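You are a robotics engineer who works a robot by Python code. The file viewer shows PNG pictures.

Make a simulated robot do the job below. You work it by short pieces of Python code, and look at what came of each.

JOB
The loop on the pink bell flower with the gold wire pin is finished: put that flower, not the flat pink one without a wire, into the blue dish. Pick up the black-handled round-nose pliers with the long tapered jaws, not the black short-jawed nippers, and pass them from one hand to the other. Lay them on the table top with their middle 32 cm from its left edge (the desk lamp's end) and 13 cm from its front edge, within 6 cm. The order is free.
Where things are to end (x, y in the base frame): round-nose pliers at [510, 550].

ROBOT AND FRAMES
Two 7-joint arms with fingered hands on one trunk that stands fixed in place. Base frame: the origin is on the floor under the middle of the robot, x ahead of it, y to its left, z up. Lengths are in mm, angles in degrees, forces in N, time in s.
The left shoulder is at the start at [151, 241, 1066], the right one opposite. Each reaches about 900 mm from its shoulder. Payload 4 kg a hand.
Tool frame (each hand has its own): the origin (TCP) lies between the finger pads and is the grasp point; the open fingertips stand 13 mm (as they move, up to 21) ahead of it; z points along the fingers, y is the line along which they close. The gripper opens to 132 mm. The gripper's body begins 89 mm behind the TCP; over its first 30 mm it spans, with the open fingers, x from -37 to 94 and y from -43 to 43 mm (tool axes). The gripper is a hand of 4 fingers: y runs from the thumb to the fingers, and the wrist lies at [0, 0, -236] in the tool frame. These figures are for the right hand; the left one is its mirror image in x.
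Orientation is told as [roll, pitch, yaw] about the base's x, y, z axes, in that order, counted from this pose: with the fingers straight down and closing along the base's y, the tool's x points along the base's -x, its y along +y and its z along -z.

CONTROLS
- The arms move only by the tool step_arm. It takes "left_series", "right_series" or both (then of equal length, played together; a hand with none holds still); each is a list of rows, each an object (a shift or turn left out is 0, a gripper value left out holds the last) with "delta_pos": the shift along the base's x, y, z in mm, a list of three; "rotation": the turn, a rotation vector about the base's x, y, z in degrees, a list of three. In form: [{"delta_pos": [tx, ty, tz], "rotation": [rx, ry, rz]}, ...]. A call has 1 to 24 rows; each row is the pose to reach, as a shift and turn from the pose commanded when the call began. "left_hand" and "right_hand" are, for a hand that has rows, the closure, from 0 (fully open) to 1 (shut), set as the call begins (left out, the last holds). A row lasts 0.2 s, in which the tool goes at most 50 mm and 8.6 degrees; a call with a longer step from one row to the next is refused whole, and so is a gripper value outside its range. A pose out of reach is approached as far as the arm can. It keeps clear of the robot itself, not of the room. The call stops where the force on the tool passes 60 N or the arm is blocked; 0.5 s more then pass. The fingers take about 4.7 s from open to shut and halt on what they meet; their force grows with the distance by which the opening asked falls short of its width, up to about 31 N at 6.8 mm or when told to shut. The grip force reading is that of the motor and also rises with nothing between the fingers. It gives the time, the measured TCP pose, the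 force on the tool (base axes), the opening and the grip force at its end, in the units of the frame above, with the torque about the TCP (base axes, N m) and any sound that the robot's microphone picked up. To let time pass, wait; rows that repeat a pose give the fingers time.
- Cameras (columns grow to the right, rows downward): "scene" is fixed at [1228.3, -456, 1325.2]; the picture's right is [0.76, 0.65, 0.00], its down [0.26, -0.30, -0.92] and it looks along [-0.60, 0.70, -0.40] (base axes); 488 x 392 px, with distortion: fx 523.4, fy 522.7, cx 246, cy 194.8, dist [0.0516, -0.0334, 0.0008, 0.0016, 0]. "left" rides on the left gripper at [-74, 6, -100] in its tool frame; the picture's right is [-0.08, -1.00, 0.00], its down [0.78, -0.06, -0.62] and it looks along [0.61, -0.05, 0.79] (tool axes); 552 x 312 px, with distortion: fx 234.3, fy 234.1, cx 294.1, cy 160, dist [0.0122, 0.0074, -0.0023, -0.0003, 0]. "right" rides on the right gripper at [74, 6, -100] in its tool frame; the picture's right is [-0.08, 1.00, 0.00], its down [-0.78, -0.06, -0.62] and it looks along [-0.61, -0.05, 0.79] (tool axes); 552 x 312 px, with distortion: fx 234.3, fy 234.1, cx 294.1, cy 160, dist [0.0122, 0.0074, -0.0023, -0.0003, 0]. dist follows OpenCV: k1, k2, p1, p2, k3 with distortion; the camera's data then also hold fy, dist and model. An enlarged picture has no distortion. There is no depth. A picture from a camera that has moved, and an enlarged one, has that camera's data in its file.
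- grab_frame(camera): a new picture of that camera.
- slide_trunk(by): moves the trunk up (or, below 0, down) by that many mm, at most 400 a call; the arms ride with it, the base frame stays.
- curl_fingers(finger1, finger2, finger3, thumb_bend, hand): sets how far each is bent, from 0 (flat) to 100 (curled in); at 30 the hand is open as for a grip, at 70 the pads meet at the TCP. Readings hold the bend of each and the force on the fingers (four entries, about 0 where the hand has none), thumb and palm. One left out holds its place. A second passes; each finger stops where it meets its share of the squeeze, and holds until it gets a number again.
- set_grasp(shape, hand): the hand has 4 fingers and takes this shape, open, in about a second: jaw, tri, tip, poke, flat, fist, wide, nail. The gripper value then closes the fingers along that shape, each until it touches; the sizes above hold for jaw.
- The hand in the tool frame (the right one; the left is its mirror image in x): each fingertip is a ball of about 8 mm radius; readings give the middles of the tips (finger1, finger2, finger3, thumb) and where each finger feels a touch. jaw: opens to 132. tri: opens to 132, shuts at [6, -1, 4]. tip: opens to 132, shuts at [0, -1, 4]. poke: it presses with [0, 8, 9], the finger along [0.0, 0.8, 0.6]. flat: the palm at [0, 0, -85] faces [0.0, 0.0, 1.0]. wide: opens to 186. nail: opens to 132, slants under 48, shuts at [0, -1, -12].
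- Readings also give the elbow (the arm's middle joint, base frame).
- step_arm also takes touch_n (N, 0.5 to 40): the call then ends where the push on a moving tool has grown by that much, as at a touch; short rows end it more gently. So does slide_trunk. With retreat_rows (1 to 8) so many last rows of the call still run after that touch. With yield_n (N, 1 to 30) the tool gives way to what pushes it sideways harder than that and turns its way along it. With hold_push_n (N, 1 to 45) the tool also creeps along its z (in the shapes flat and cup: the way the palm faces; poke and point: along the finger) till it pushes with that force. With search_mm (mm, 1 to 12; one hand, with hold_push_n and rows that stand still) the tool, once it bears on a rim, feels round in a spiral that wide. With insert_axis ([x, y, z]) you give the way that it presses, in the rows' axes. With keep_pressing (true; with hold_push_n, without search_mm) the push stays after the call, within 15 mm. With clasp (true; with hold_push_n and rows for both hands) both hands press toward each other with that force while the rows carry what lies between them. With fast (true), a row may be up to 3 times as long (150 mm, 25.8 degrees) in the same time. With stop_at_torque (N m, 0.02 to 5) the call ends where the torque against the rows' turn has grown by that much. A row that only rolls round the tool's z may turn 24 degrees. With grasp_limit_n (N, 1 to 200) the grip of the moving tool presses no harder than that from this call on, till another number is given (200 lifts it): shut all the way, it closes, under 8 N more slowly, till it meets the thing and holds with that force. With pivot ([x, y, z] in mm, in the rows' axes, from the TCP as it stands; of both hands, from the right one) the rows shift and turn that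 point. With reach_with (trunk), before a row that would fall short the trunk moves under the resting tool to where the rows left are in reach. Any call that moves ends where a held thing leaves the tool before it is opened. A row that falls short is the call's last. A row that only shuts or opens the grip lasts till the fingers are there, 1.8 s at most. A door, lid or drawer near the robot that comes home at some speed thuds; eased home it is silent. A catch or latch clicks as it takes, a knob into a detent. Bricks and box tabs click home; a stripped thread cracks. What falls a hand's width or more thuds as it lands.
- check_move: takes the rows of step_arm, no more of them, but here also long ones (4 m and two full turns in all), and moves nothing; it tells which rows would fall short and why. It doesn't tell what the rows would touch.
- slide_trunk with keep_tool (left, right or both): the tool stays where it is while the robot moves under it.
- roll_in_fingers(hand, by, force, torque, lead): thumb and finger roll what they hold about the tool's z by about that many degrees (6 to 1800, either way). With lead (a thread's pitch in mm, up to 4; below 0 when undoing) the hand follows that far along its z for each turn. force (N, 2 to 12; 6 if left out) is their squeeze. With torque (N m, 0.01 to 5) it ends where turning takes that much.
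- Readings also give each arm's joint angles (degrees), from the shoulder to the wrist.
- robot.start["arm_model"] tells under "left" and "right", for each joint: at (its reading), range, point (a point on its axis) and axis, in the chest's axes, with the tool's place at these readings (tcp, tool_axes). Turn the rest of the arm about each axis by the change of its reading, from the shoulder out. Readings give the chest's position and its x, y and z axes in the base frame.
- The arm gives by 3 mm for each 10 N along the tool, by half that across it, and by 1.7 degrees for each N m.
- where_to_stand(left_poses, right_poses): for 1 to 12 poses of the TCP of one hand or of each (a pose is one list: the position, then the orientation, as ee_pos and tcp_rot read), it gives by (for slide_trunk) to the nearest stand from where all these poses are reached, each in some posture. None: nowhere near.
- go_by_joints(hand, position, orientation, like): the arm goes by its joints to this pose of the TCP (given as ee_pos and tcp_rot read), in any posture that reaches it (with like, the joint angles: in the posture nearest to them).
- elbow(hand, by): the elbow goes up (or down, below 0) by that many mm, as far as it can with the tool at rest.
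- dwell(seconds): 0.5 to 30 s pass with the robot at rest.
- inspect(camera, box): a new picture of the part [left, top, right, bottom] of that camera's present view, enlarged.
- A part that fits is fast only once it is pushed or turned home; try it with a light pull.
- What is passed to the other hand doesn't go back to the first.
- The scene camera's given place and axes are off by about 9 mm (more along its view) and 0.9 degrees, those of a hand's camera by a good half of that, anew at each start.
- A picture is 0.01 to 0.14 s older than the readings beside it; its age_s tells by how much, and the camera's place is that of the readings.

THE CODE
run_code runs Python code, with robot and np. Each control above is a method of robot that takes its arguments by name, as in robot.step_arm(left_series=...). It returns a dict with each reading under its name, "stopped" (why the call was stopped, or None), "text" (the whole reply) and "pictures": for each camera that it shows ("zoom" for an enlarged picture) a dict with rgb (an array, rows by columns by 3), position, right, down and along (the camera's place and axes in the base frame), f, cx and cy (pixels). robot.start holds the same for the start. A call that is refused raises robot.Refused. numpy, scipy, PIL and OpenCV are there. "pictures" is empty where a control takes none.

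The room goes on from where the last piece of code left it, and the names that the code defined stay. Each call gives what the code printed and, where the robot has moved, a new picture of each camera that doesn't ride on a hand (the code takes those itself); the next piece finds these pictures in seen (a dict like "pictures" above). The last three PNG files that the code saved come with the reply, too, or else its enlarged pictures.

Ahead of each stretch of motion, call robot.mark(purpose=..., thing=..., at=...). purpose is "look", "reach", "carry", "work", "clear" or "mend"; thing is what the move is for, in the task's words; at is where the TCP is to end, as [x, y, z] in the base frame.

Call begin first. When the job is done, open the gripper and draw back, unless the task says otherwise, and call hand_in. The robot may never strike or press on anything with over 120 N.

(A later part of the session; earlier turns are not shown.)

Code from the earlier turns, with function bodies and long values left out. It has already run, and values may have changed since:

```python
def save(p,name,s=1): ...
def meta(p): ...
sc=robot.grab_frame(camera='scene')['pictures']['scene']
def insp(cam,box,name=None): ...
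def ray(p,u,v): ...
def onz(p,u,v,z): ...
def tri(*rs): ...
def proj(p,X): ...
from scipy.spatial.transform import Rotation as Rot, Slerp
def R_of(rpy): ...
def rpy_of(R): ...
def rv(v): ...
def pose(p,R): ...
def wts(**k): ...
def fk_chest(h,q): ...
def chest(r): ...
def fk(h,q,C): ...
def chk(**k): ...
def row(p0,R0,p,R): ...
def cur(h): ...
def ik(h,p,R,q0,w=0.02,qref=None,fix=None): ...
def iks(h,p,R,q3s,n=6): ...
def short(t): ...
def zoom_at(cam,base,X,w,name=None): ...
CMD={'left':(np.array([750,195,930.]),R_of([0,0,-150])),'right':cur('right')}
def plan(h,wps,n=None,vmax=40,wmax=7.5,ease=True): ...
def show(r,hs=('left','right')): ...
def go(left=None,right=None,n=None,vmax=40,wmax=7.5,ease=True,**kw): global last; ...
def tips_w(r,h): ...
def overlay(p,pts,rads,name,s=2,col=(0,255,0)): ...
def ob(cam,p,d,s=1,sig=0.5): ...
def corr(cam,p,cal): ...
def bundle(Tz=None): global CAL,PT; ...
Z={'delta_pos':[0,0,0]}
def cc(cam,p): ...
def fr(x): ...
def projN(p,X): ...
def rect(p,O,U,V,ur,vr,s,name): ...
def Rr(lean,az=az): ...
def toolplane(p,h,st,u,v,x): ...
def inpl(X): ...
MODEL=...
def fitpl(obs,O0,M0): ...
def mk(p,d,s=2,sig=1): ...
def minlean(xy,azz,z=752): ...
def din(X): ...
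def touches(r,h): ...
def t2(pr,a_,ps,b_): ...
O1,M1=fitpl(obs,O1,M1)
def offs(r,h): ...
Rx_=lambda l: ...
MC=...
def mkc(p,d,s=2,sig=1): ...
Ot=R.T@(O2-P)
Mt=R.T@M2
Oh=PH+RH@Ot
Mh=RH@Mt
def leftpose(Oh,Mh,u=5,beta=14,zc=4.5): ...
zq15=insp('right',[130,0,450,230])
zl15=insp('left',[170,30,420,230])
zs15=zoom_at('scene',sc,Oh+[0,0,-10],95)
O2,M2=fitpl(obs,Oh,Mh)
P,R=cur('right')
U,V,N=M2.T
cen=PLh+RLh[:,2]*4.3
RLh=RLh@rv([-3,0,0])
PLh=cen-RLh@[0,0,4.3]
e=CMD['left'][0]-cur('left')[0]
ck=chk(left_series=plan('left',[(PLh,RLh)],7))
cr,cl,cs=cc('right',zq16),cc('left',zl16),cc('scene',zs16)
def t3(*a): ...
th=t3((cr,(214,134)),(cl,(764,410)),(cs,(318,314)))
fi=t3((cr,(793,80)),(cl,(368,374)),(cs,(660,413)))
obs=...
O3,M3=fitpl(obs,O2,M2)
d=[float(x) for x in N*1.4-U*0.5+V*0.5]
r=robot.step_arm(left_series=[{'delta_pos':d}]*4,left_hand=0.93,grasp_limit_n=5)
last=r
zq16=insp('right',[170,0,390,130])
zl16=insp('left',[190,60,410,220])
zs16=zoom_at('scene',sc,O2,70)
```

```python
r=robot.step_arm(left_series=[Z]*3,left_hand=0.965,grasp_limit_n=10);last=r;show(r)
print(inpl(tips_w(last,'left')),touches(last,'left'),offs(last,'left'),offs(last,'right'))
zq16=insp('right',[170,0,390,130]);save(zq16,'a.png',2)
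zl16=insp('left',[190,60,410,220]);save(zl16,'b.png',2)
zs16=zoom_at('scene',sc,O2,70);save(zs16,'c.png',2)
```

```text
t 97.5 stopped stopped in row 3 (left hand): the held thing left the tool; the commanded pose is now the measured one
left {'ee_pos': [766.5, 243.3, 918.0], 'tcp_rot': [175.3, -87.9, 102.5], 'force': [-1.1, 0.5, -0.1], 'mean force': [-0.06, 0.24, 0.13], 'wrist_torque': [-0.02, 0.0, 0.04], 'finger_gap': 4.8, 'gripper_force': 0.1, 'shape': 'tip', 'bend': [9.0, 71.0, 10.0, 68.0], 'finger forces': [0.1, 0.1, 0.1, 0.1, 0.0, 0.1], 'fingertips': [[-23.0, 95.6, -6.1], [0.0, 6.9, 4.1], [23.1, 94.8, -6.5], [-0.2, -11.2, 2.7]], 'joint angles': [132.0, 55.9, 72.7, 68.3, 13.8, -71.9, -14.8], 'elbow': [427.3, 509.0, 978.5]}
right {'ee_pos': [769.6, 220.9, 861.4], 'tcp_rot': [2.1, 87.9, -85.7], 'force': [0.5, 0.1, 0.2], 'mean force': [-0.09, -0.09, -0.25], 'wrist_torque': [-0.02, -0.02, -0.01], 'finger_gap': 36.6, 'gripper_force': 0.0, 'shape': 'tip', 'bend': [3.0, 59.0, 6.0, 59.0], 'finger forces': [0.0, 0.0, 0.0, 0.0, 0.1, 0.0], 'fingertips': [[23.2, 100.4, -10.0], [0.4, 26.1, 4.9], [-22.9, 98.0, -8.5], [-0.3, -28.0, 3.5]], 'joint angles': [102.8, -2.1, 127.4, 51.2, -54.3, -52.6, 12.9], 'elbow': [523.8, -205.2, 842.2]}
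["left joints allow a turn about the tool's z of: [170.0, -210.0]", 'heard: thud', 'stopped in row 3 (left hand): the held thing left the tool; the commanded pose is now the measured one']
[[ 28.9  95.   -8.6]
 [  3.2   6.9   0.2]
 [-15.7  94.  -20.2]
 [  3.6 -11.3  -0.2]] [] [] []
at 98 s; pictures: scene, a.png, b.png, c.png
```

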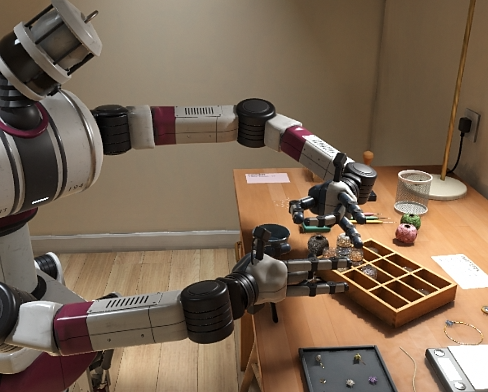

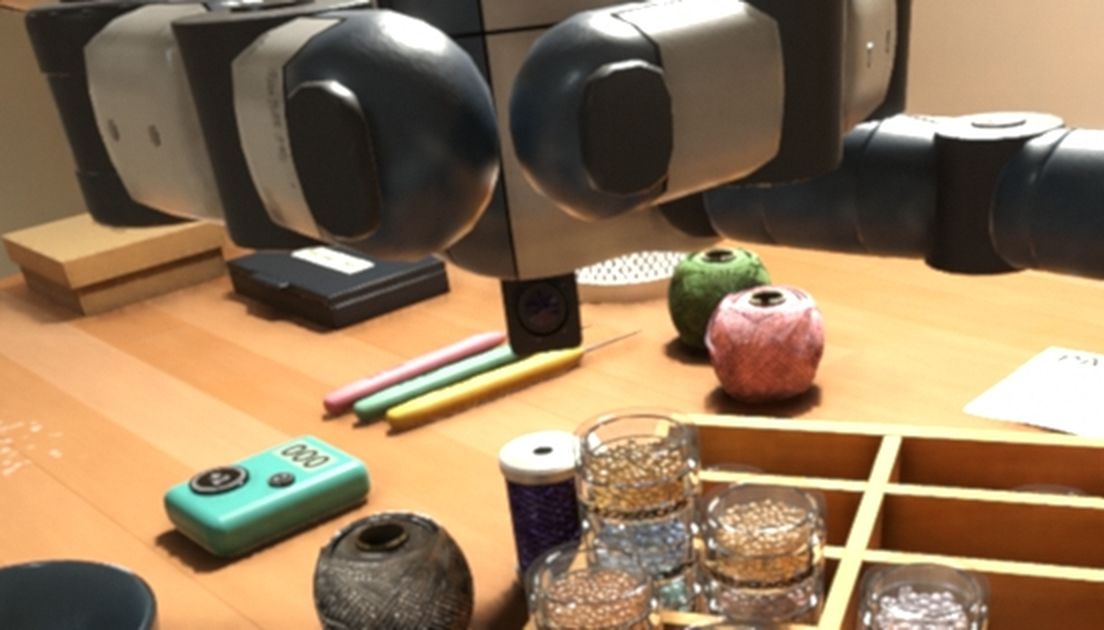

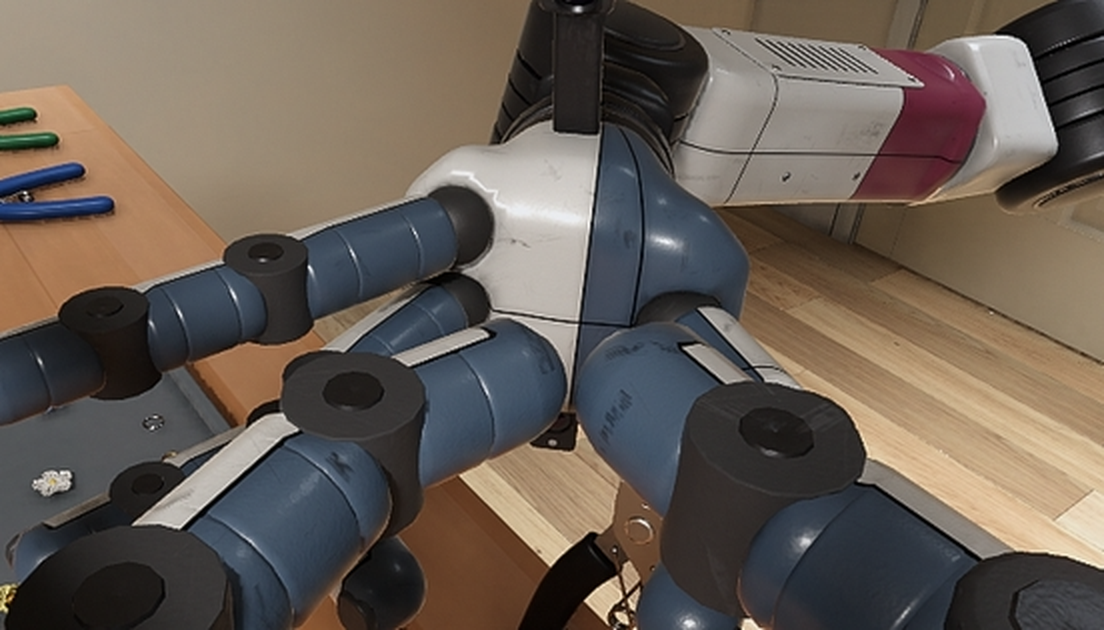

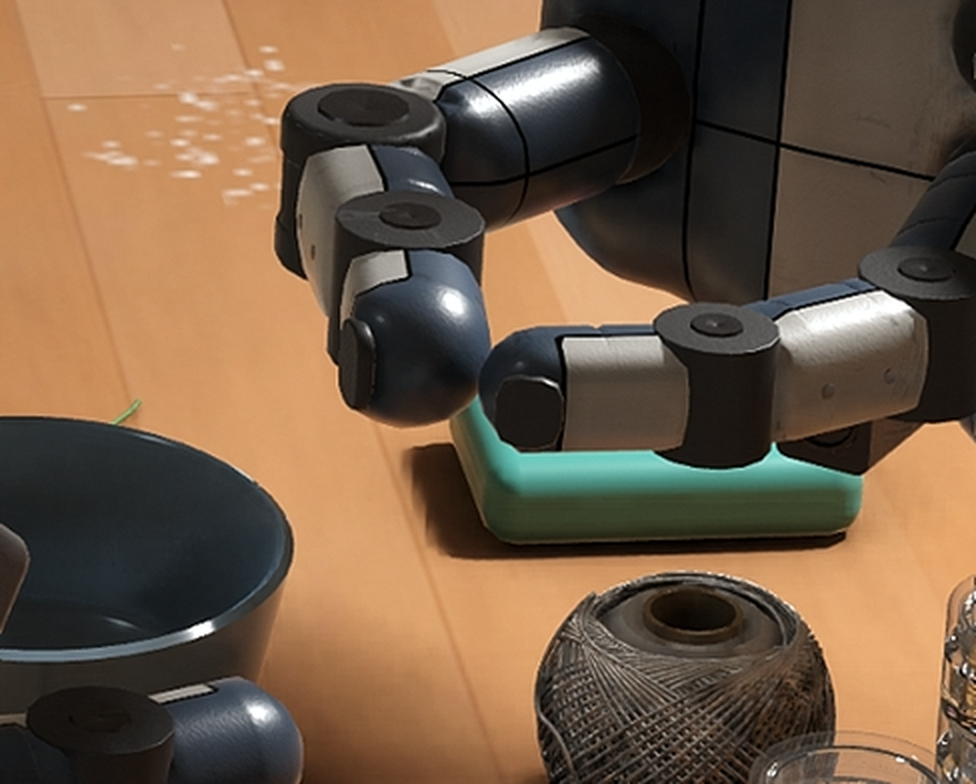

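```python
zs17=insp('scene',[222,255,332,343]);save(zs17,'a.png',2)
L7=robot.grab_frame(camera='left')['pictures']['left'];save(L7,'l.png',2)
R8=robot.grab_frame(camera='right')['pictures']['right'];save(R8,'r.png',2)
```

```text
at 98 s; pictures: a.png, l.png, r.png
```

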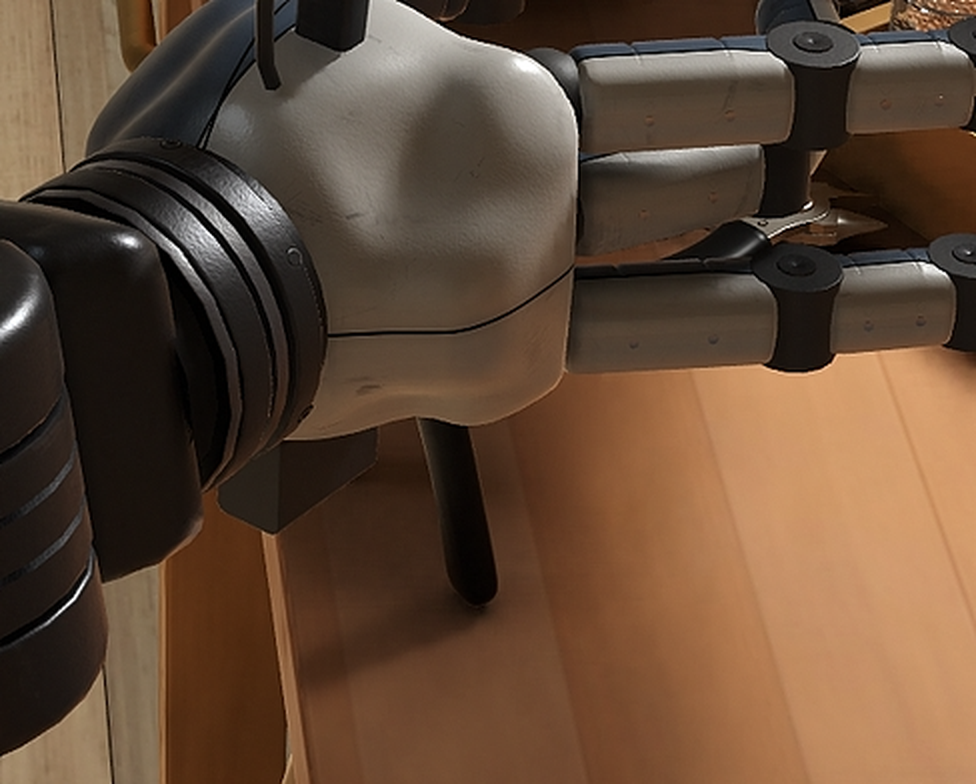

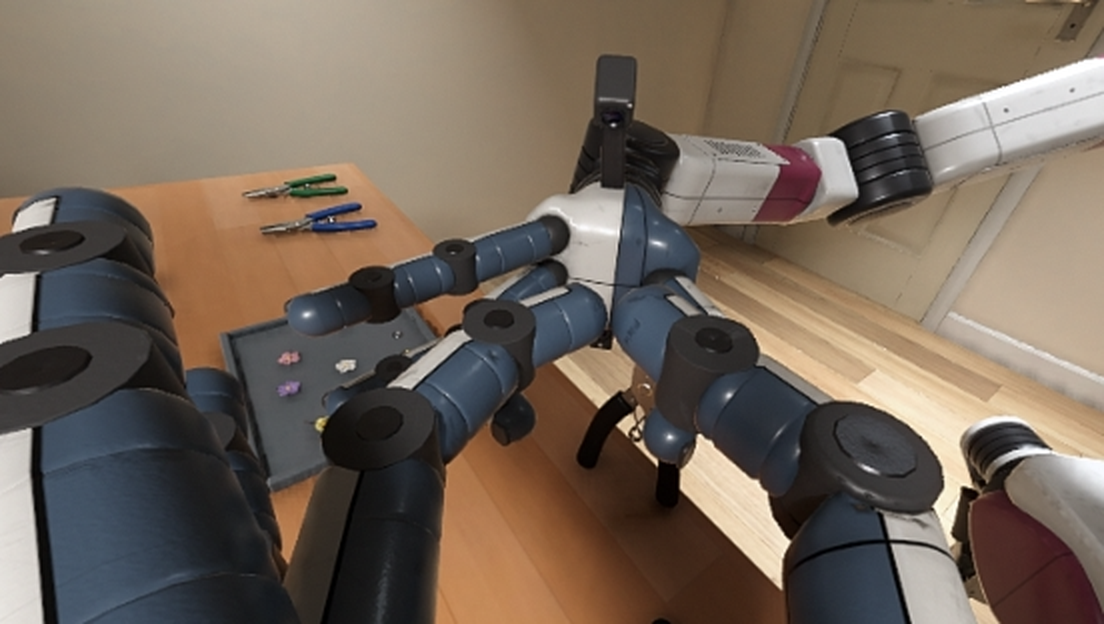

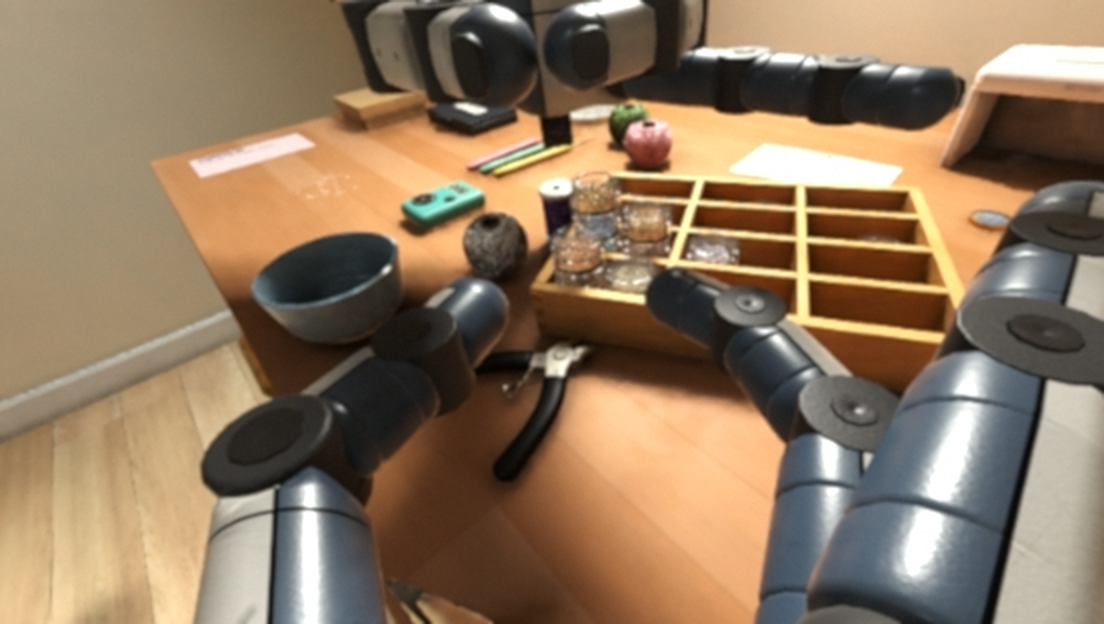

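```python
st17=last
zl17=insp('left',[255,160,385,265]);save(zl17,'a.png',2)
zq17=insp('right',[160,255,270,312]);save(zq17,'b.png',2)
zs18=insp('scene',[252,292,292,326]);save(zs18,'c.png',2)
```

```text
at 98 s; pictures: a.png, b.png, c.png
```

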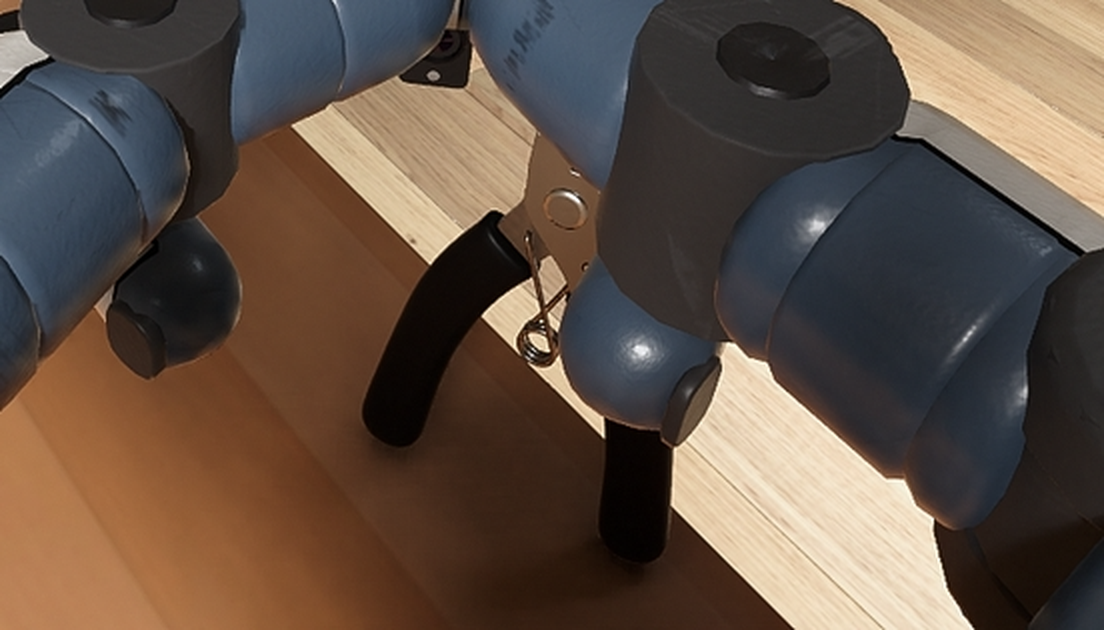

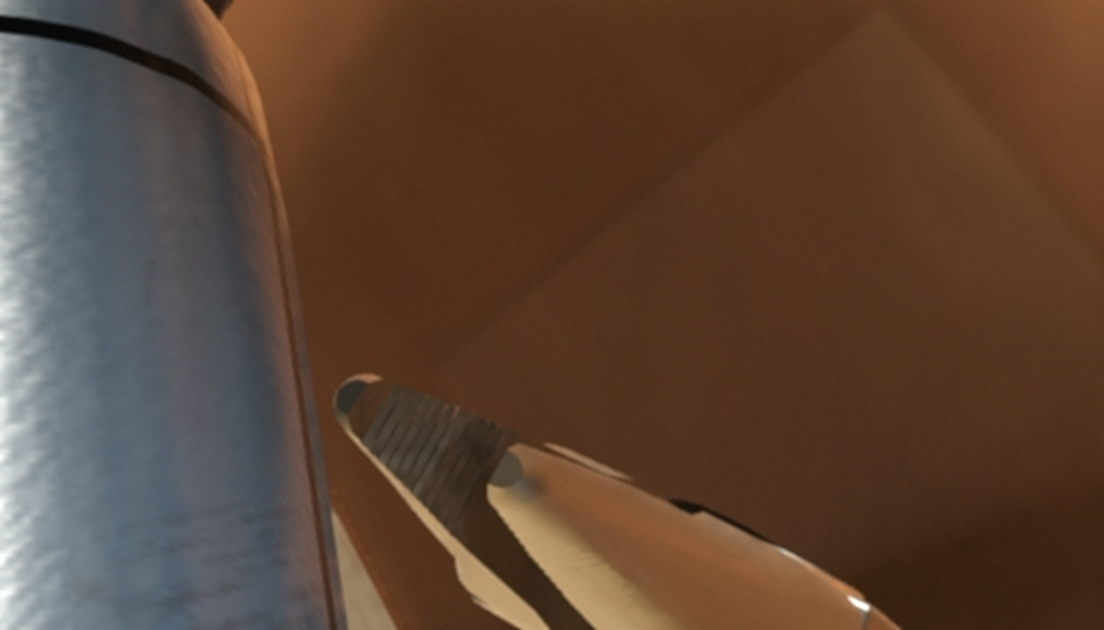

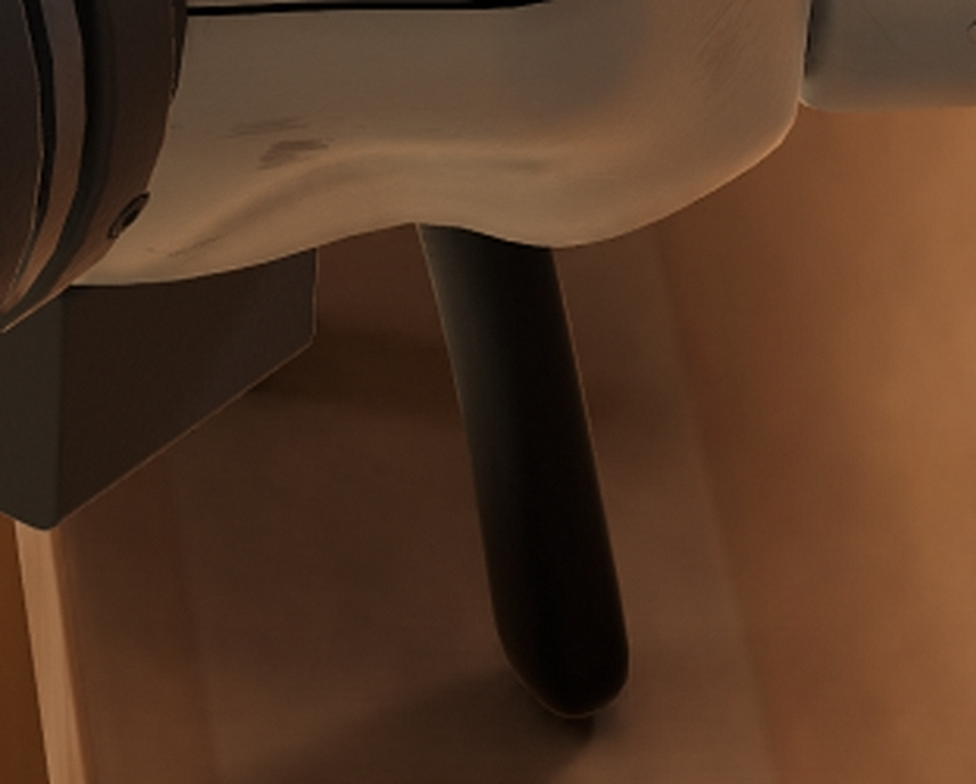

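```python
MODEL['pivb']=(0,0,-3.4);MODEL['rivb']=(-10.3,-6.2,-2.9);MODEL['sprb']=(-10.1,6.2,-.4)
obs=mk(cc('right',zq17),{'tipA':(354,398),'tipB':(508,470)})+mk(cc('scene',zs18),{'hB':(563,645)})+mk(cc('left',zl17),{'pivb':(565,209),'sprb':(528,236),'coil':(540,342),'hB':(393,417),'hA':(633,532)})
O4,M4=fitpl(obs,np.array([745,165,820.]),np.array([[-.15,-.15,1],[.8,-.6,0],[-.6,-.8,-.2]]).T@np.eye(3) if False else Rot.align_vectors([[-.15,-.15,1],[.8,-.6,0]],[[1,0,0],[0,1,0]])[0].as_matrix()@np.diag([1,1,-1]))
print(O4,M4.T.round(3).tolist())
P,R=cur('right')
for k in ('hA','hB','piv','tipA','tipB'): X=O4+M4@np.array(MODEL[k]);print(k,X,round(din(X),1),R.T@(X-P))
c8=cc('right',R8)
for nm,(u,v),x in (('th dip',(412,328),11),('th pip',(267,437),13),('f dip',(755,302),9),('f pip',(857,407),10)):
    q=toolplane(c8,'right',st17,u/2,v/2,x);print(nm,q,P+R@[0,q[1],q[2]])
print(R.round(2))
```

```text
res [0.4 0.3 0.9 0.4 0.5 0.3 0.9 0. ]
[745.5 158.1 822.2] [[-0.032, -0.107, 0.994], [0.949, -0.316, -0.004], [-0.314, -0.943, -0.112]]
hA [723.1 173.5 755.2] 13.9 [-107.8  -48.4  -41.7]
hB [772.1 157.2 755. ] 37.0 [-108.7   -0.1  -59.8]
piv [744.4 154.9 821.8] 15.8 [-41.9 -27.8 -63.5]
tipA [741.3 155.2 858.6] 13.8 [ -5.1 -30.8 -64.4]
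tipB [747.3 153.2 858.6] 16.6 [ -5.2 -24.9 -66.7]
th dip [ 11.  -37.  -15.5] [733.3 204.  861.9]
th pip [ 13.  -52.4 -47. ] [719.1 171.9 863.1]
f dip [  9.   42.1 -10.9] [812.1 211.6 861.9]
f pip [ 10.   50.2 -44.2] [821.5 178.7 863.1]
[[-0.  1. -0.]
 [ 0.  0.  1.]
 [ 1.  0. -0.]]
at 98 s; pictures: none, as the robot has not moved
```

```python
CMD['right']=cur('right');CMD['left']=cur('left')
robot.mark(purpose='mend',thing='black-handled round-nose pliers',at=[776,245,857])
wr=[(CMD['right'][0]+[6,24,-4],CMD['right'][1])]
wl=[(CMD['left'][0]+[-25,70,35],CMD['left'][1])]
ck=chk(left_series=plan('left',wl,9),right_series=plan('right',wr,9));print(short(ck))
if ck.startswith('every'):
    r=go(left=wl,right=wr,n=9,left_hand=0.8)
zs17=insp('scene',[232,255,342,343]);save(zs17,'a.png',2)
L7=robot.grab_frame(camera='left')['pictures']['left'];save(L7,'l.png',2)
R8=robot.grab_frame(camera='right')['pictures']['right'];save(R8,'r.png',2)
```

```text
every row is in reach
t 100.5 stopped None
left {'ee_pos': [741.5, 314.7, 954.9], 'tcp_rot': [174.9, -88.0, 102.8], 'force': [-0.3, 0.3, 1.1], 'wrist_torque': [-0.02, -0.01, -0.02], 'finger_gap': 25.4, 'gripper_force': 0.1, 'shape': 'tip', 'bend': [2.0, 62.0, 1.0, 63.0], 'finger forces': [0.1, 0.0, 0.0, 0.0, 0.0, 0.1], 'fingertips': [[-23.0, 103.0, -11.8], [0.6, 21.5, 4.8], [22.8, 101.7, -12.9], [0.4, -21.6, 4.0]], 'joint angles': [136.5, 62.0, 71.7, 65.7, 11.8, -80.2, -9.9], 'elbow': [398.3, 531.2, 990.8]}
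right {'ee_pos': [774.9, 245.2, 857.8], 'tcp_rot': [2.0, 87.9, -85.8], 'force': [0.2, -0.8, 0.1], 'wrist_torque': [0.01, 0.0, -0.02], 'finger_gap': 38.3, 'gripper_force': 0.0, 'shape': 'tip', 'bend': [2.0, 58.0, 2.0, 58.0], 'finger forces': [0.1, 0.1, 0.0, 0.1, 0.0, 0.1], 'fingertips': [[23.2, 100.4, -10.0], [-0.5, 27.0, 5.0], [-23.4, 99.6, -10.0], [0.0, -28.7, 3.6]], 'joint angles': [105.3, -6.6, 125.9, 43.0, -51.1, -53.2, 8.6], 'elbow': [525.9, -176.5, 855.8]}
["left joints allow a turn about the tool's z of: [170.0, -200.0]", "right joints allow a turn about the tool's z of: [180.0, -180.0]"]
at 100 s; pictures: scene, a.png, l.png, r.png
```

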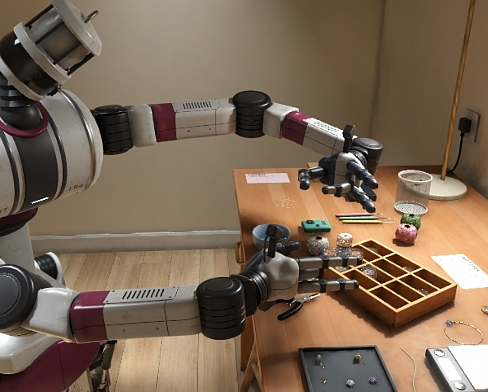

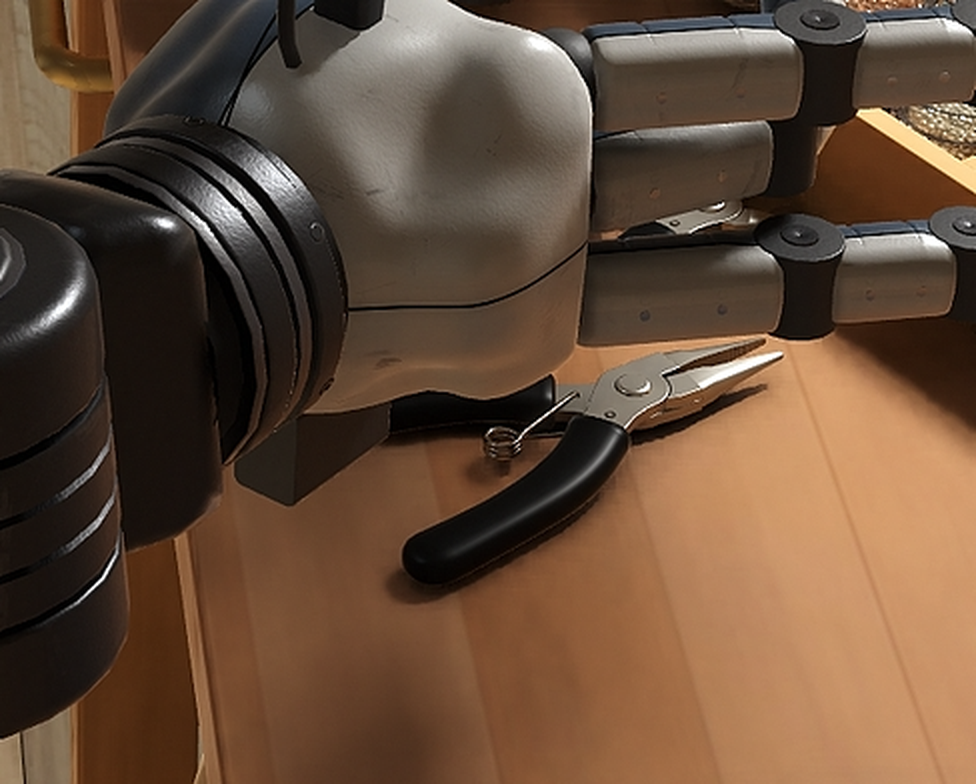

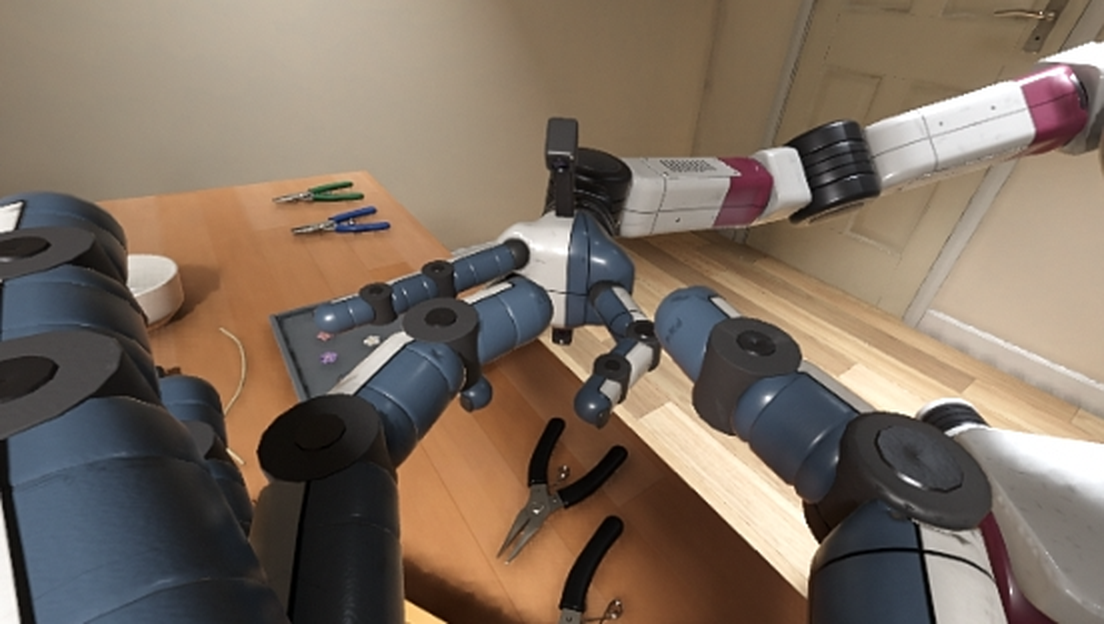

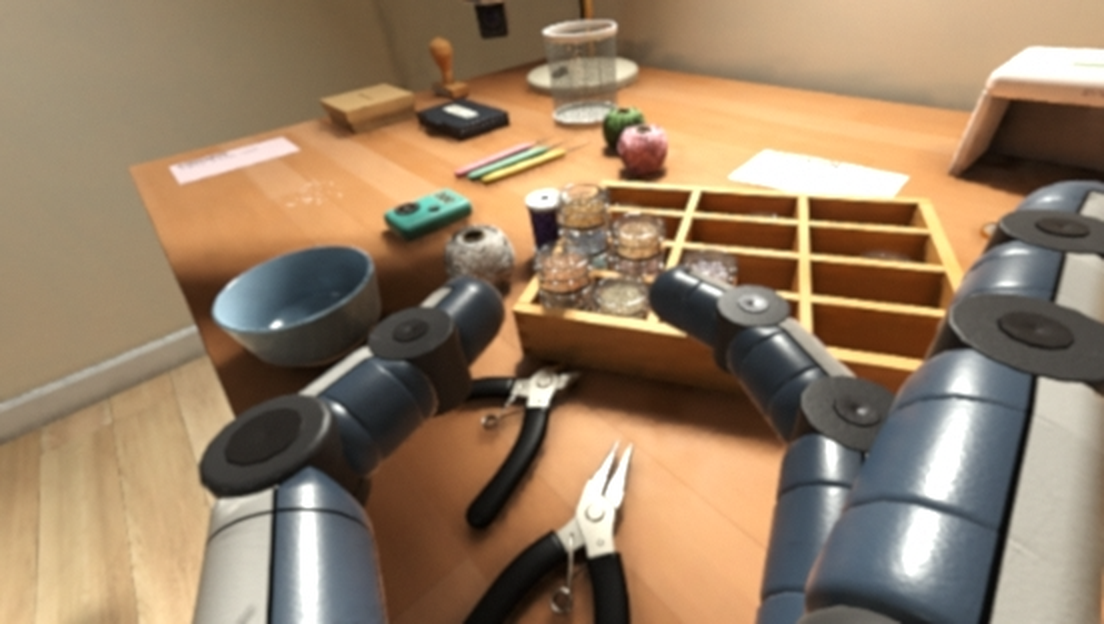

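```python
obs=mk(cc('right',R8),{'tipA':(617,443),'tipB':(631,446),'piv':(596,513),'riv':(601,543),'coil':(562,603)})+mk(cc('scene',zs17),{'tipA':(763,341),'tipB':(780,354),'piv':(631,383),'riv':(610,414),'hB':(431,556),'coil':(502,442)})+mk(cc('left',L7),{'hB':(556,427),'hA':(618,455),'piv':(536,508)})
O1,M1=fitpl(obs,np.array([770,230,754.]),rv([0,0,22])@M1);print(O1,M1.round(3).T.tolist())
O=O1.copy();N=np.array([0,0,1.]);U=M1[:,0].copy();U[2]=0;U/=np.linalg.norm(U);V=np.cross(U,N);O[2]=754.2
az1=np.degrees(np.arctan2(U[1],U[0]));print(az1,din(O))
c=O+U*-43;c[2]=760.7;print(c,din(c),c-V*37)
for lean in (18,20,22,24):
    Rg=Rr(lean,az1);t=c-Rg[:,2]*4.5+V*0.8
    print(lean,t,t+Rg@[-23,102,-12],t+Rg@[23,102,-12],short(chk(right_series=plan('right',[(t+[0,0,20],Rg),(t,Rg)]))))
print('nipper end',onz(cc('right',R8),481/2,513/2,754.3),onz(cc('left',L7),612/2,528/2,754.3))
```

```text
res [1.  0.9 0.6 0.5 1.  0.3 0.5 1.2 1.  2.  1.5 2.8 1.5 2.3]
[774.  243.3 753.3] [[0.327, 0.944, 0.029], [0.943, -0.329, 0.054], [-0.06, -0.009, 0.998]]
70.87763218791325 99.19711920950328
[759.9 202.7 760.7] 60.508805134112464 [724.9 214.8 760.7]
18 [760.2 201.1 765. ] [848.2 143.5 769.3] [862.5 184.9 783.5] right hand would fall short: row 12, 13 (row 12: the arm would meet the robot's body; short by 11.0 mm and 3.0 degrees; no clear posture reaches the last pose from here; 
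20 [760.1 201.  764.9] [848.1 143.3 768.3] [862.2 184.1 784.1] right hand would fall short: row 12 (row 12: the arm would meet the robot's body; short by 16.0 mm and 1.0 degrees; no clear posture reaches the last pose from here; it d
22 [760.1 200.8 764.9] [848.  143.  767.4] [862.  183.3 784.6] every row is in reach
24 [760.  200.7 764.8] [847.9 142.8 766.4] [861.7 182.5 785.1] every row is in reach
nipper end [726.1 244.1 754.3] [727.7 247.5 754.3]
at 100 s; pictures: scene
```

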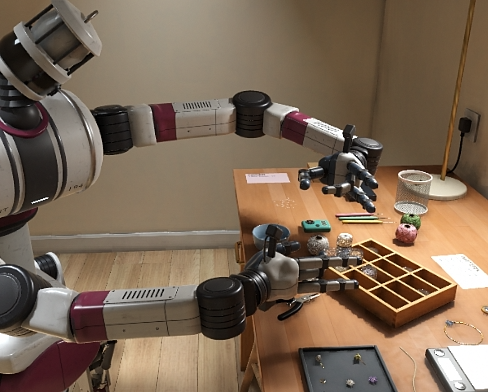

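```python
C=chest(last)
def leftpose2(Oh,Mh,u=3,g=30,zc=4.3):
    Uh,Vh,Nh=Mh.T;b=np.radians(g);z=-np.cos(b)*Uh+np.sin(b)*Vh;y=-Nh;x=np.cross(y,z)
    return Oh+Uh*u-z*zc,np.array([x,y,z]).T
def laypose(azu,elev,mid=(510,550)):
    h=np.array([np.cos(np.radians(azu)),np.sin(np.radians(azu)),0]);e=np.radians(elev)
    Uh=h*np.cos(e)+np.array([0,0,np.sin(e)]);Nh=-(-h*np.sin(e)+np.array([0,0,np.cos(e)]));Vh=np.cross(Uh,Nh)
    ends=np.array([mid[0],mid[1],754.5])-h*49.5
    return ends+Uh*67.5,np.array([Uh,Vh,Nh]).T
qL=np.array(last['left_joint angles'])
for azR,g in ((60,30),(60,20),(75,20),(45,30)):
    RH=Rr(88,azR);PH=np.array([795,230,828.]);Oh=PH+RH@Ot;Mh=RH@Mt
    PLh,RLh=leftpose2(Oh,Mh,g=g)
    qh,e=ik('left',PLh,RLh,np.array([140,35,70,60,-60,-70,90.]),w=1e-3)
    print(azR,g,PLh,'cam',PLh+RLh@[-74,6,-100],'spare',PLh+RLh@[23,90,0],PLh+RLh@[-23,90,0],qh,round(e,1))
    print('   ',short(chk(right_series=[row(*CMD['right'],PH,RH)]*2,left_series=[row(*CMD['left'],PLh-RLh[:,2]*70,RLh),row(*CMD['left'],PLh,RLh)])))
    if azR==60:
      for azu in (90,120,150,180,210,240,270,300,330,0):
        Ol,Ml=laypose(azu,32);Pl,Rl=leftpose2(Ol,Ml,g=g)
        q,e=ik('left',Pl,Rl,qh,w=3e-3);pts=fk('left',q,C)[2]
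        print('      lay',azu,Pl,'wrist',pts[5],'elbow',pts[3],q,round(e,1))
```

```text
60 30 [803.3 249.8 888.2] cam [ 835.8  282.3 1003.9] spare [825.3 331.2 849.1] [863.6 318.5 871.4] [149.2  50.5  76.2  80.2 -60.4 -63.4  91.3] 0.0
    every row is in reach
      lay 90 [512.1 563.4 793.8] wrist [610.6 718.5 923.3] elbow [ 410.1  509.6 1055.4] [ 158.4   50.1  -13.    48.9   -0.  -115.  -151.7] 24.1
      lay 120 [505.1 562.7 793.8] wrist [520.7 772.1 902.3] elbow [275.4 579.6 965.8] [ 125.8   83.6   77.6   52.   -28.9 -114.9 -103.2] 0.0
      lay 150 [499.4 558.6 793.8] wrist [408.2 747.7 902.4] elbow [143.6 571.  897.7] [170.  111.2  56.1  78.8 -41.7 -93.4 -71.9] 0.0
      lay 180 [496.6 552.1 793.8] wrist [323.  670.3 902.4] elbow [ 56.  513.5 828.8] [170.  132.6  67.6 105.2 -60.  -71.9 -43.5] 0.0
      lay 210 [497.3 545.1 793.8] wrist [287.9 560.6 902.3] elbow [-19.5 481.5 879.4] [149.8 140.7  70.7 129.6 -85.1 -35.4  -6.1] 0.0
      lay 240 [501.4 539.4 793.8] wrist [311.7 471.5 900.5] elbow [ 14.6 455.3 787.5] [ 170.   146.    58.8  144.  -140.4  -55.9   46.1] 15.5
      lay 270 [507.9 536.6 793.8] wrist [428.5 364.8 901.7] elbow [ 226.8  583.7 1014.6] [  49.9   98.5  147.   144.  -157.1 -100.6  134.1] 27.8
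      lay 300 [514.9 537.3 793.8] wrist [504.6 325.8 897. ] elbow [ 342.7  548.7 1056.4] [ 170.    65.5   25.6  133.4 -128.9 -115.   165.3] 5.7
      lay 330 [520.6 541.4 793.8] wrist [616.5 362.1 910.5] elbow [ 391.8  516.1 1075. ] [ 164.6   55.6   31.1  109.6 -101.2 -115.   172. ] 14.6
      lay 0 [523.4 547.9 793.8] wrist [697.  429.6 902.3] elbow [ 479.7  386.9 1130.9] [164.3  24.7  -3.6  84.8 -54.9 -92.9 172. ] 0.0
60 20 [803.9 249.6 888.5] cam [ 854.5  270.7 1000.3] spare [825.  332.7 852.9] [865.2 316.4 868.2] [149.7  42.8  75.2  68.7 -56.8 -75.4  87.4] 0.0
    every row is in reach
      lay 90 [511.5 563.7 794. ] wrist [582.8 743.7 920.4] elbow [ 380.9  531.8 1045.4] [ 160.3   57.1   -6.6   47.5   -0.  -115.  -145.3] 10.7
      lay 120 [504.4 562.6 794. ] wrist [480.3 766.1 911.7] elbow [223.7 585.8 965.8] [ 146.3   92.5   61.7   63.2  -30.1 -104.   -98.7] 0.0
      lay 150 [498.9 558.1 794. ] wrist [376.2 722.3 911.7] elbow [108.7 554.6 871.5] [170.  119.2  62.8  89.2 -50.1 -86.1 -65.1] 0.0
      lay 180 [496.3 551.5 794. ] wrist [307.9 632.3 911.7] elbow [ 31.8 498.  828. ] [166.6 136.7  70.3 114.7 -69.3 -63.4 -35.7] 0.0
      lay 210 [497.4 544.4 794. ] wrist [293.9 520.2 911.7] elbow [-22.9 491.9 924.1] [ 139.6  138.3   72.8  137.2 -115.1  -29.6   26.4] 0.0
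      lay 240 [501.9 538.9 794. ] wrist [346.  458.4 918.9] elbow [ 48.2 500.9 815.1] [ 170.   135.4   56.4  144.  -147.7  -69.    59.7] 31.4
      lay 270 [508.5 536.3 794. ] wrist [440.  348.2 911.6] elbow [234.4 585.2 965.4] [ 170.    90.7   33.8  144.  -154.5 -113.3  127. ] 8.0
      lay 300 [515.6 537.4 794. ] wrist [539.7 333.8 911.7] elbow [ 353.5  541.2 1065.3] [ 169.6   63.1   28.9  126.9 -117.3 -115.   164.3] 0.0
      lay 330 [521.1 541.9 794. ] wrist [649.  380.5 910.6] elbow [ 430.7  455.4 1129.8] [170.   39.6  13.  101.1 -80.8 -99.9 172. ] 5.0
      lay 0 [523.7 548.5 794. ] wrist [712.1 467.6 911.7] elbow [ 461.9  435.6 1105.8] [ 162.2   35.     6.3   76.6  -56.7 -103.8  172. ] 0.0
75 20 [798.6 251.2 888.5] cam [ 841.9  284.7 1000.3] spare [797.4 337.  852.9] [840.4 331.7 868.2] [153.5  46.5  71.6  78.9 -62.6 -68.2 107.8] 0.0
    every row is in reach
45 30 [808.2 247.  888.2] cam [ 847.9  270.  1003.9] spare [850.5 319.9 849.1] [884.1 297.7 871.4] [145.   45.4  80.5  67.7 -53.3 -73.5  70.5] 0.0
    every row is in reach
at 100 s; pictures: scene
```

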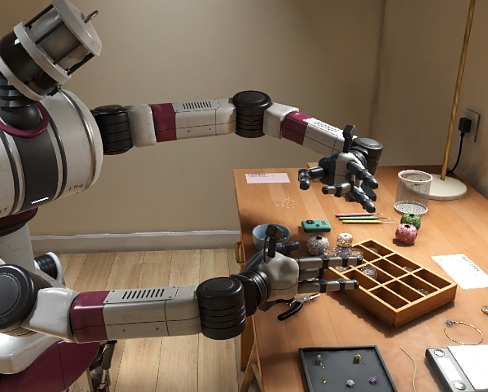

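```python
RH=Rr(88,55);PH=np.array([795,230,828.]);Oh=PH+RH@Ot;Mh=RH@Mt
PLh,RLh=leftpose2(Oh,Mh,g=20)
wl=[([775,340,960],RLh)]
Rg=Rr(23,az1);t=c-Rg[:,2]*4.5+V*0.8
wr=[(t+[3,8,30],Rr(32,az1+3)),(t+[0,0,8],Rg)]
ck=chk(left_series=plan('left',wl,18),right_series=plan('right',wr,18));print(short(ck),len(plan('left',wl)))
if ck.startswith('every'):
    robot.mark(purpose='mend',thing='black-handled round-nose pliers',at=[float(x) for x in t.round()])
    r=go(left=wl,right=wr,n=max(18,len(plan('left',wl))),right_hand=0.545,left_hand=0.76)
    print(inpl(tips_w(last,'right')))
    zq18=insp('right',[130,0,450,230]);overlay(cc('right',zq18),[O+U*-67.5+V*25.8,O+U*-67.5-V*25.8,O+N*3.8],[6,6,3],'a.png')
```

```text
every row is in reach 13
t 104.6 stopped None
left {'ee_pos': [775.5, 341.2, 959.8], 'tcp_rot': [-19.5, -19.3, -27.1], 'force': [0.4, -0.4, -0.6], 'wrist_torque': [0.0, -0.02, 0.0], 'finger_gap': 30.6, 'gripper_force': 0.1, 'shape': 'tip', 'bend': [2.0, 60.0, 1.0, 61.0], 'finger forces': [0.0, 0.0, 0.0, 0.0, 0.0, 0.0], 'fingertips': [[-23.0, 103.0, -11.8], [0.3, 23.8, 5.1], [22.8, 101.7, -12.9], [-0.5, -24.7, 4.6]], 'joint angles': [161.2, 46.1, 64.7, 59.1, -46.5, -87.7, 71.2], 'elbow': [437.5, 469.5, 1106.6]}
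right {'ee_pos': [760.8, 200.5, 772.9], 'tcp_rot': [0.0, 23.1, -109.3], 'force': [-0.4, 0.0, -0.9], 'wrist_torque': [-0.02, 0.0, 0.0], 'finger_gap': 59.7, 'gripper_force': 0.1, 'shape': 'tip', 'bend': [2.0, 52.0, 2.0, 52.0], 'finger forces': [0.0, 0.0, 0.0, 0.0, 0.1, 0.0], 'fingertips': [[23.3, 101.2, -10.1], [-0.5, 37.1, 4.7], [-23.4, 99.6, -10.0], [-0.4, -38.7, 3.6]], 'joint angles': [134.5, -11.8, 81.0, 47.2, -73.7, -63.7, 76.2], 'elbow': [538.9, -139.3, 1004.2]}
["left joints allow a turn about the tool's z of: [250.0, -100.0]", "right joints allow a turn about the tool's z of: [100.0, -240.0]"]
[[-27.6 102.8  37.1]
 [-43.5  38.7  14.2]
 [-70.5 101.1  18.7]
 [-43.6 -37.1  15.2]]
at 105 s; pictures: scene, a.png
```

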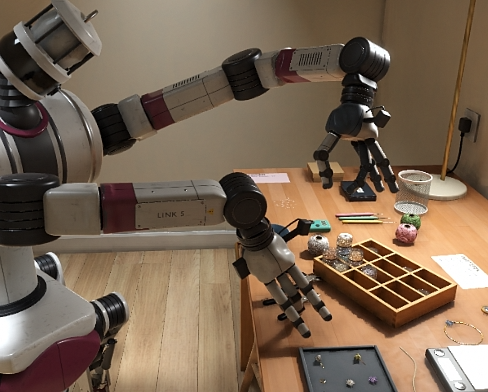

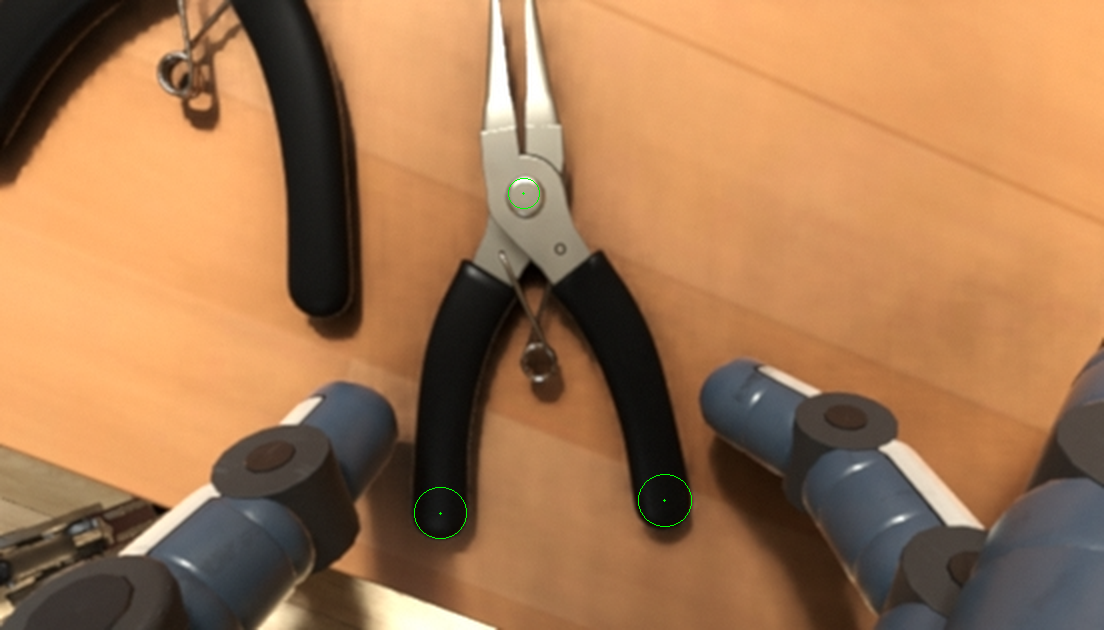

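```python
Rg=Rr(24.5,az1);c=O+U*-39.5;c[2]=761;t=c-Rg[:,2]*4.5+V*0.5
print(short(chk(right_series=plan('right',[(t,Rg)],3))))
r=go(right=[(t,Rg)],n=3)
r=robot.step_arm(right_series=[Z]*4,right_hand=0.70,grasp_limit_n=4,hold_push_n=5);last=r;show(r,['right'])
CMD['right']=cur('right')
print(inpl(tips_w(last,'right')),touches(last,'right'),offs(last,'right'))
zq18=insp('right',[130,0,450,230]);overlay(cc('right',zq18),[O+U*-69.2+V*20.7,O+U*-69.2-V*20.7,O+N*3.8],[6,6,3],'a.png')
```

```text
every row is in reach
t 105.5 stopped None
right {'ee_pos': [761.0, 204.0, 765.7], 'tcp_rot': [0.2, 24.3, -109.3], 'force': [0.1, 0.7, -0.7], 'wrist_torque': [0.04, 0.03, 0.03], 'finger_gap': 59.7, 'gripper_force': 0.1, 'shape': 'tip', 'bend': [2.0, 52.0, 2.0, 52.0], 'finger forces': [0.0, 0.1, 0.0, 0.1, 0.0, 0.1], 'fingertips': [[23.3, 101.2, -10.1], [-0.5, 37.1, 4.7], [-23.4, 99.6, -10.0], [-0.4, -38.7, 3.6]], 'joint angles': [133.8, -11.6, 80.6, 48.0, -74.1, -61.7, 76.5], 'elbow': [538.4, -142.2, 998.0]}
["right joints allow a turn about the tool's z of: [100.0, -250.0]"]
t 108.1 stopped None
right {'ee_pos': [761.4, 204.5, 765.8], 'tcp_rot': [0.0, 24.5, -109.3], 'force': [-0.1, 0.5, 4.5], 'mean force': [-0.25, 0.28, 5.41], 'wrist_torque': [0.02, 0.04, 0.0], 'finger_gap': 41.3, 'gripper_force': 3.7, 'shape': 'tip', 'bend': [18.0, 59.0, 16.0, 57.0], 'finger forces': [0.1, 2.8, 0.2, 0.1, 4.0, 0.0], 'fingertips': [[23.0, 88.1, -0.5], [0.0, 27.2, 5.0], [-22.3, 89.6, -2.0], [0.5, -30.1, 2.4]], 'touch': [None, [-2.4, 22.3, 8.2], None, [-3.5, -26.2, 9.6]], 'joint angles': [133.7, -11.8, 80.5, 47.5, -73.9, -61.6, 76.3], 'elbow': [537.8, -140.1, 998.6]}
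["right joints allow a turn about the tool's z of: [100.0, -240.0]"]
[[-20.3  89.   21.6]
 [-38.8  28.    7.1]
 [-62.2  90.4   4.2]
 [-39.2 -29.3   9.6]] [None, array([-39.6,  23.1,   3.1]), None, array([-39.9, -25.4,   1.4])] [None, array([-2.4, -4.9,  3.2]), None, array([-4. ,  3.9,  7.2])]
at 108 s; pictures: scene, a.png
```

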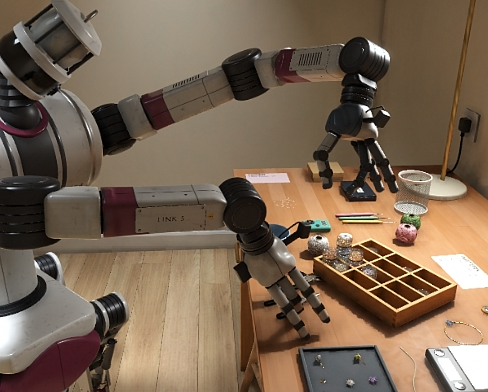

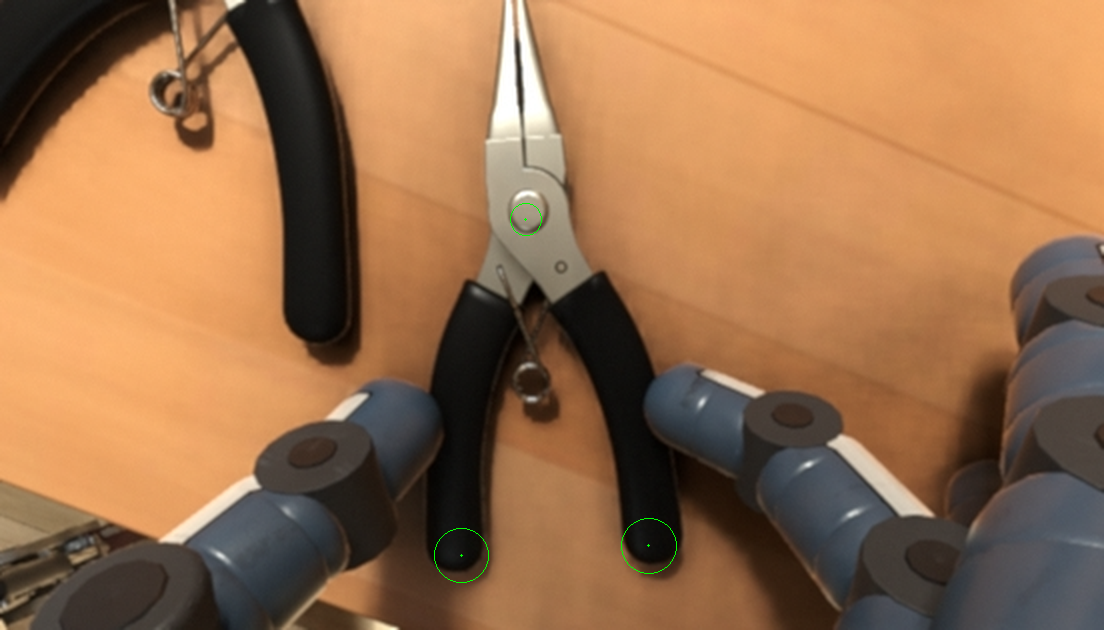

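```python
z0=CMD['right'][0][2]
robot.mark(purpose='mend',thing='black-handled round-nose pliers',at=[729,160,766])
w=[([738,175,z0+.6],Rr(16,52)),([729,160,z0+1],Rr(10,45))]
ck=chk(right_series=plan('right',w,13));print(short(ck))
if ck.startswith('every'):
    r=go(right=w,n=13,hold_push_n=4.5)
print([din(x) for x in tips_w(last,'right')])
zq18=insp('right',[130,0,450,230]);save(zq18,'a.png',2)
zs18=insp('scene',[222,282,302,346]);save(zs18,'b.png',2)
```

```text
every row is in reach
t 111.0 stopped None
right {'ee_pos': [729.9, 163.1, 764.3], 'tcp_rot': [-0.2, 10.4, -134.8], 'force': [1.8, 1.8, 6.1], 'wrist_torque': [0.01, 0.01, -0.05], 'finger_gap': 41.3, 'gripper_force': 3.9, 'shape': 'tip', 'bend': [19.0, 59.0, 17.0, 58.0], 'finger forces': [0.1, 3.3, 0.0, 0.1, 4.9, 0.1], 'fingertips': [[22.6, 86.3, -1.2], [0.0, 26.7, 4.5], [-22.8, 88.4, -1.6], [0.5, -30.1, 2.4]], 'touch': [None, [-0.8, 21.8, 7.5], None, [-1.6, -24.0, 8.9]], 'joint angles': [140.8, -13.1, 72.2, 53.2, -71.4, -71.1, 108.3], 'elbow': [531.0, -136.2, 1034.1]}
["right joints allow a turn about the tool's z of: [60.0, -280.0]", 'heard: thud']
[np.float64(33.6813038198017), np.float64(12.236004101390142), np.float64(-11.03611722419976), np.float64(12.114667917595389)]
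at 111 s; pictures: scene, a.png, b.png
```

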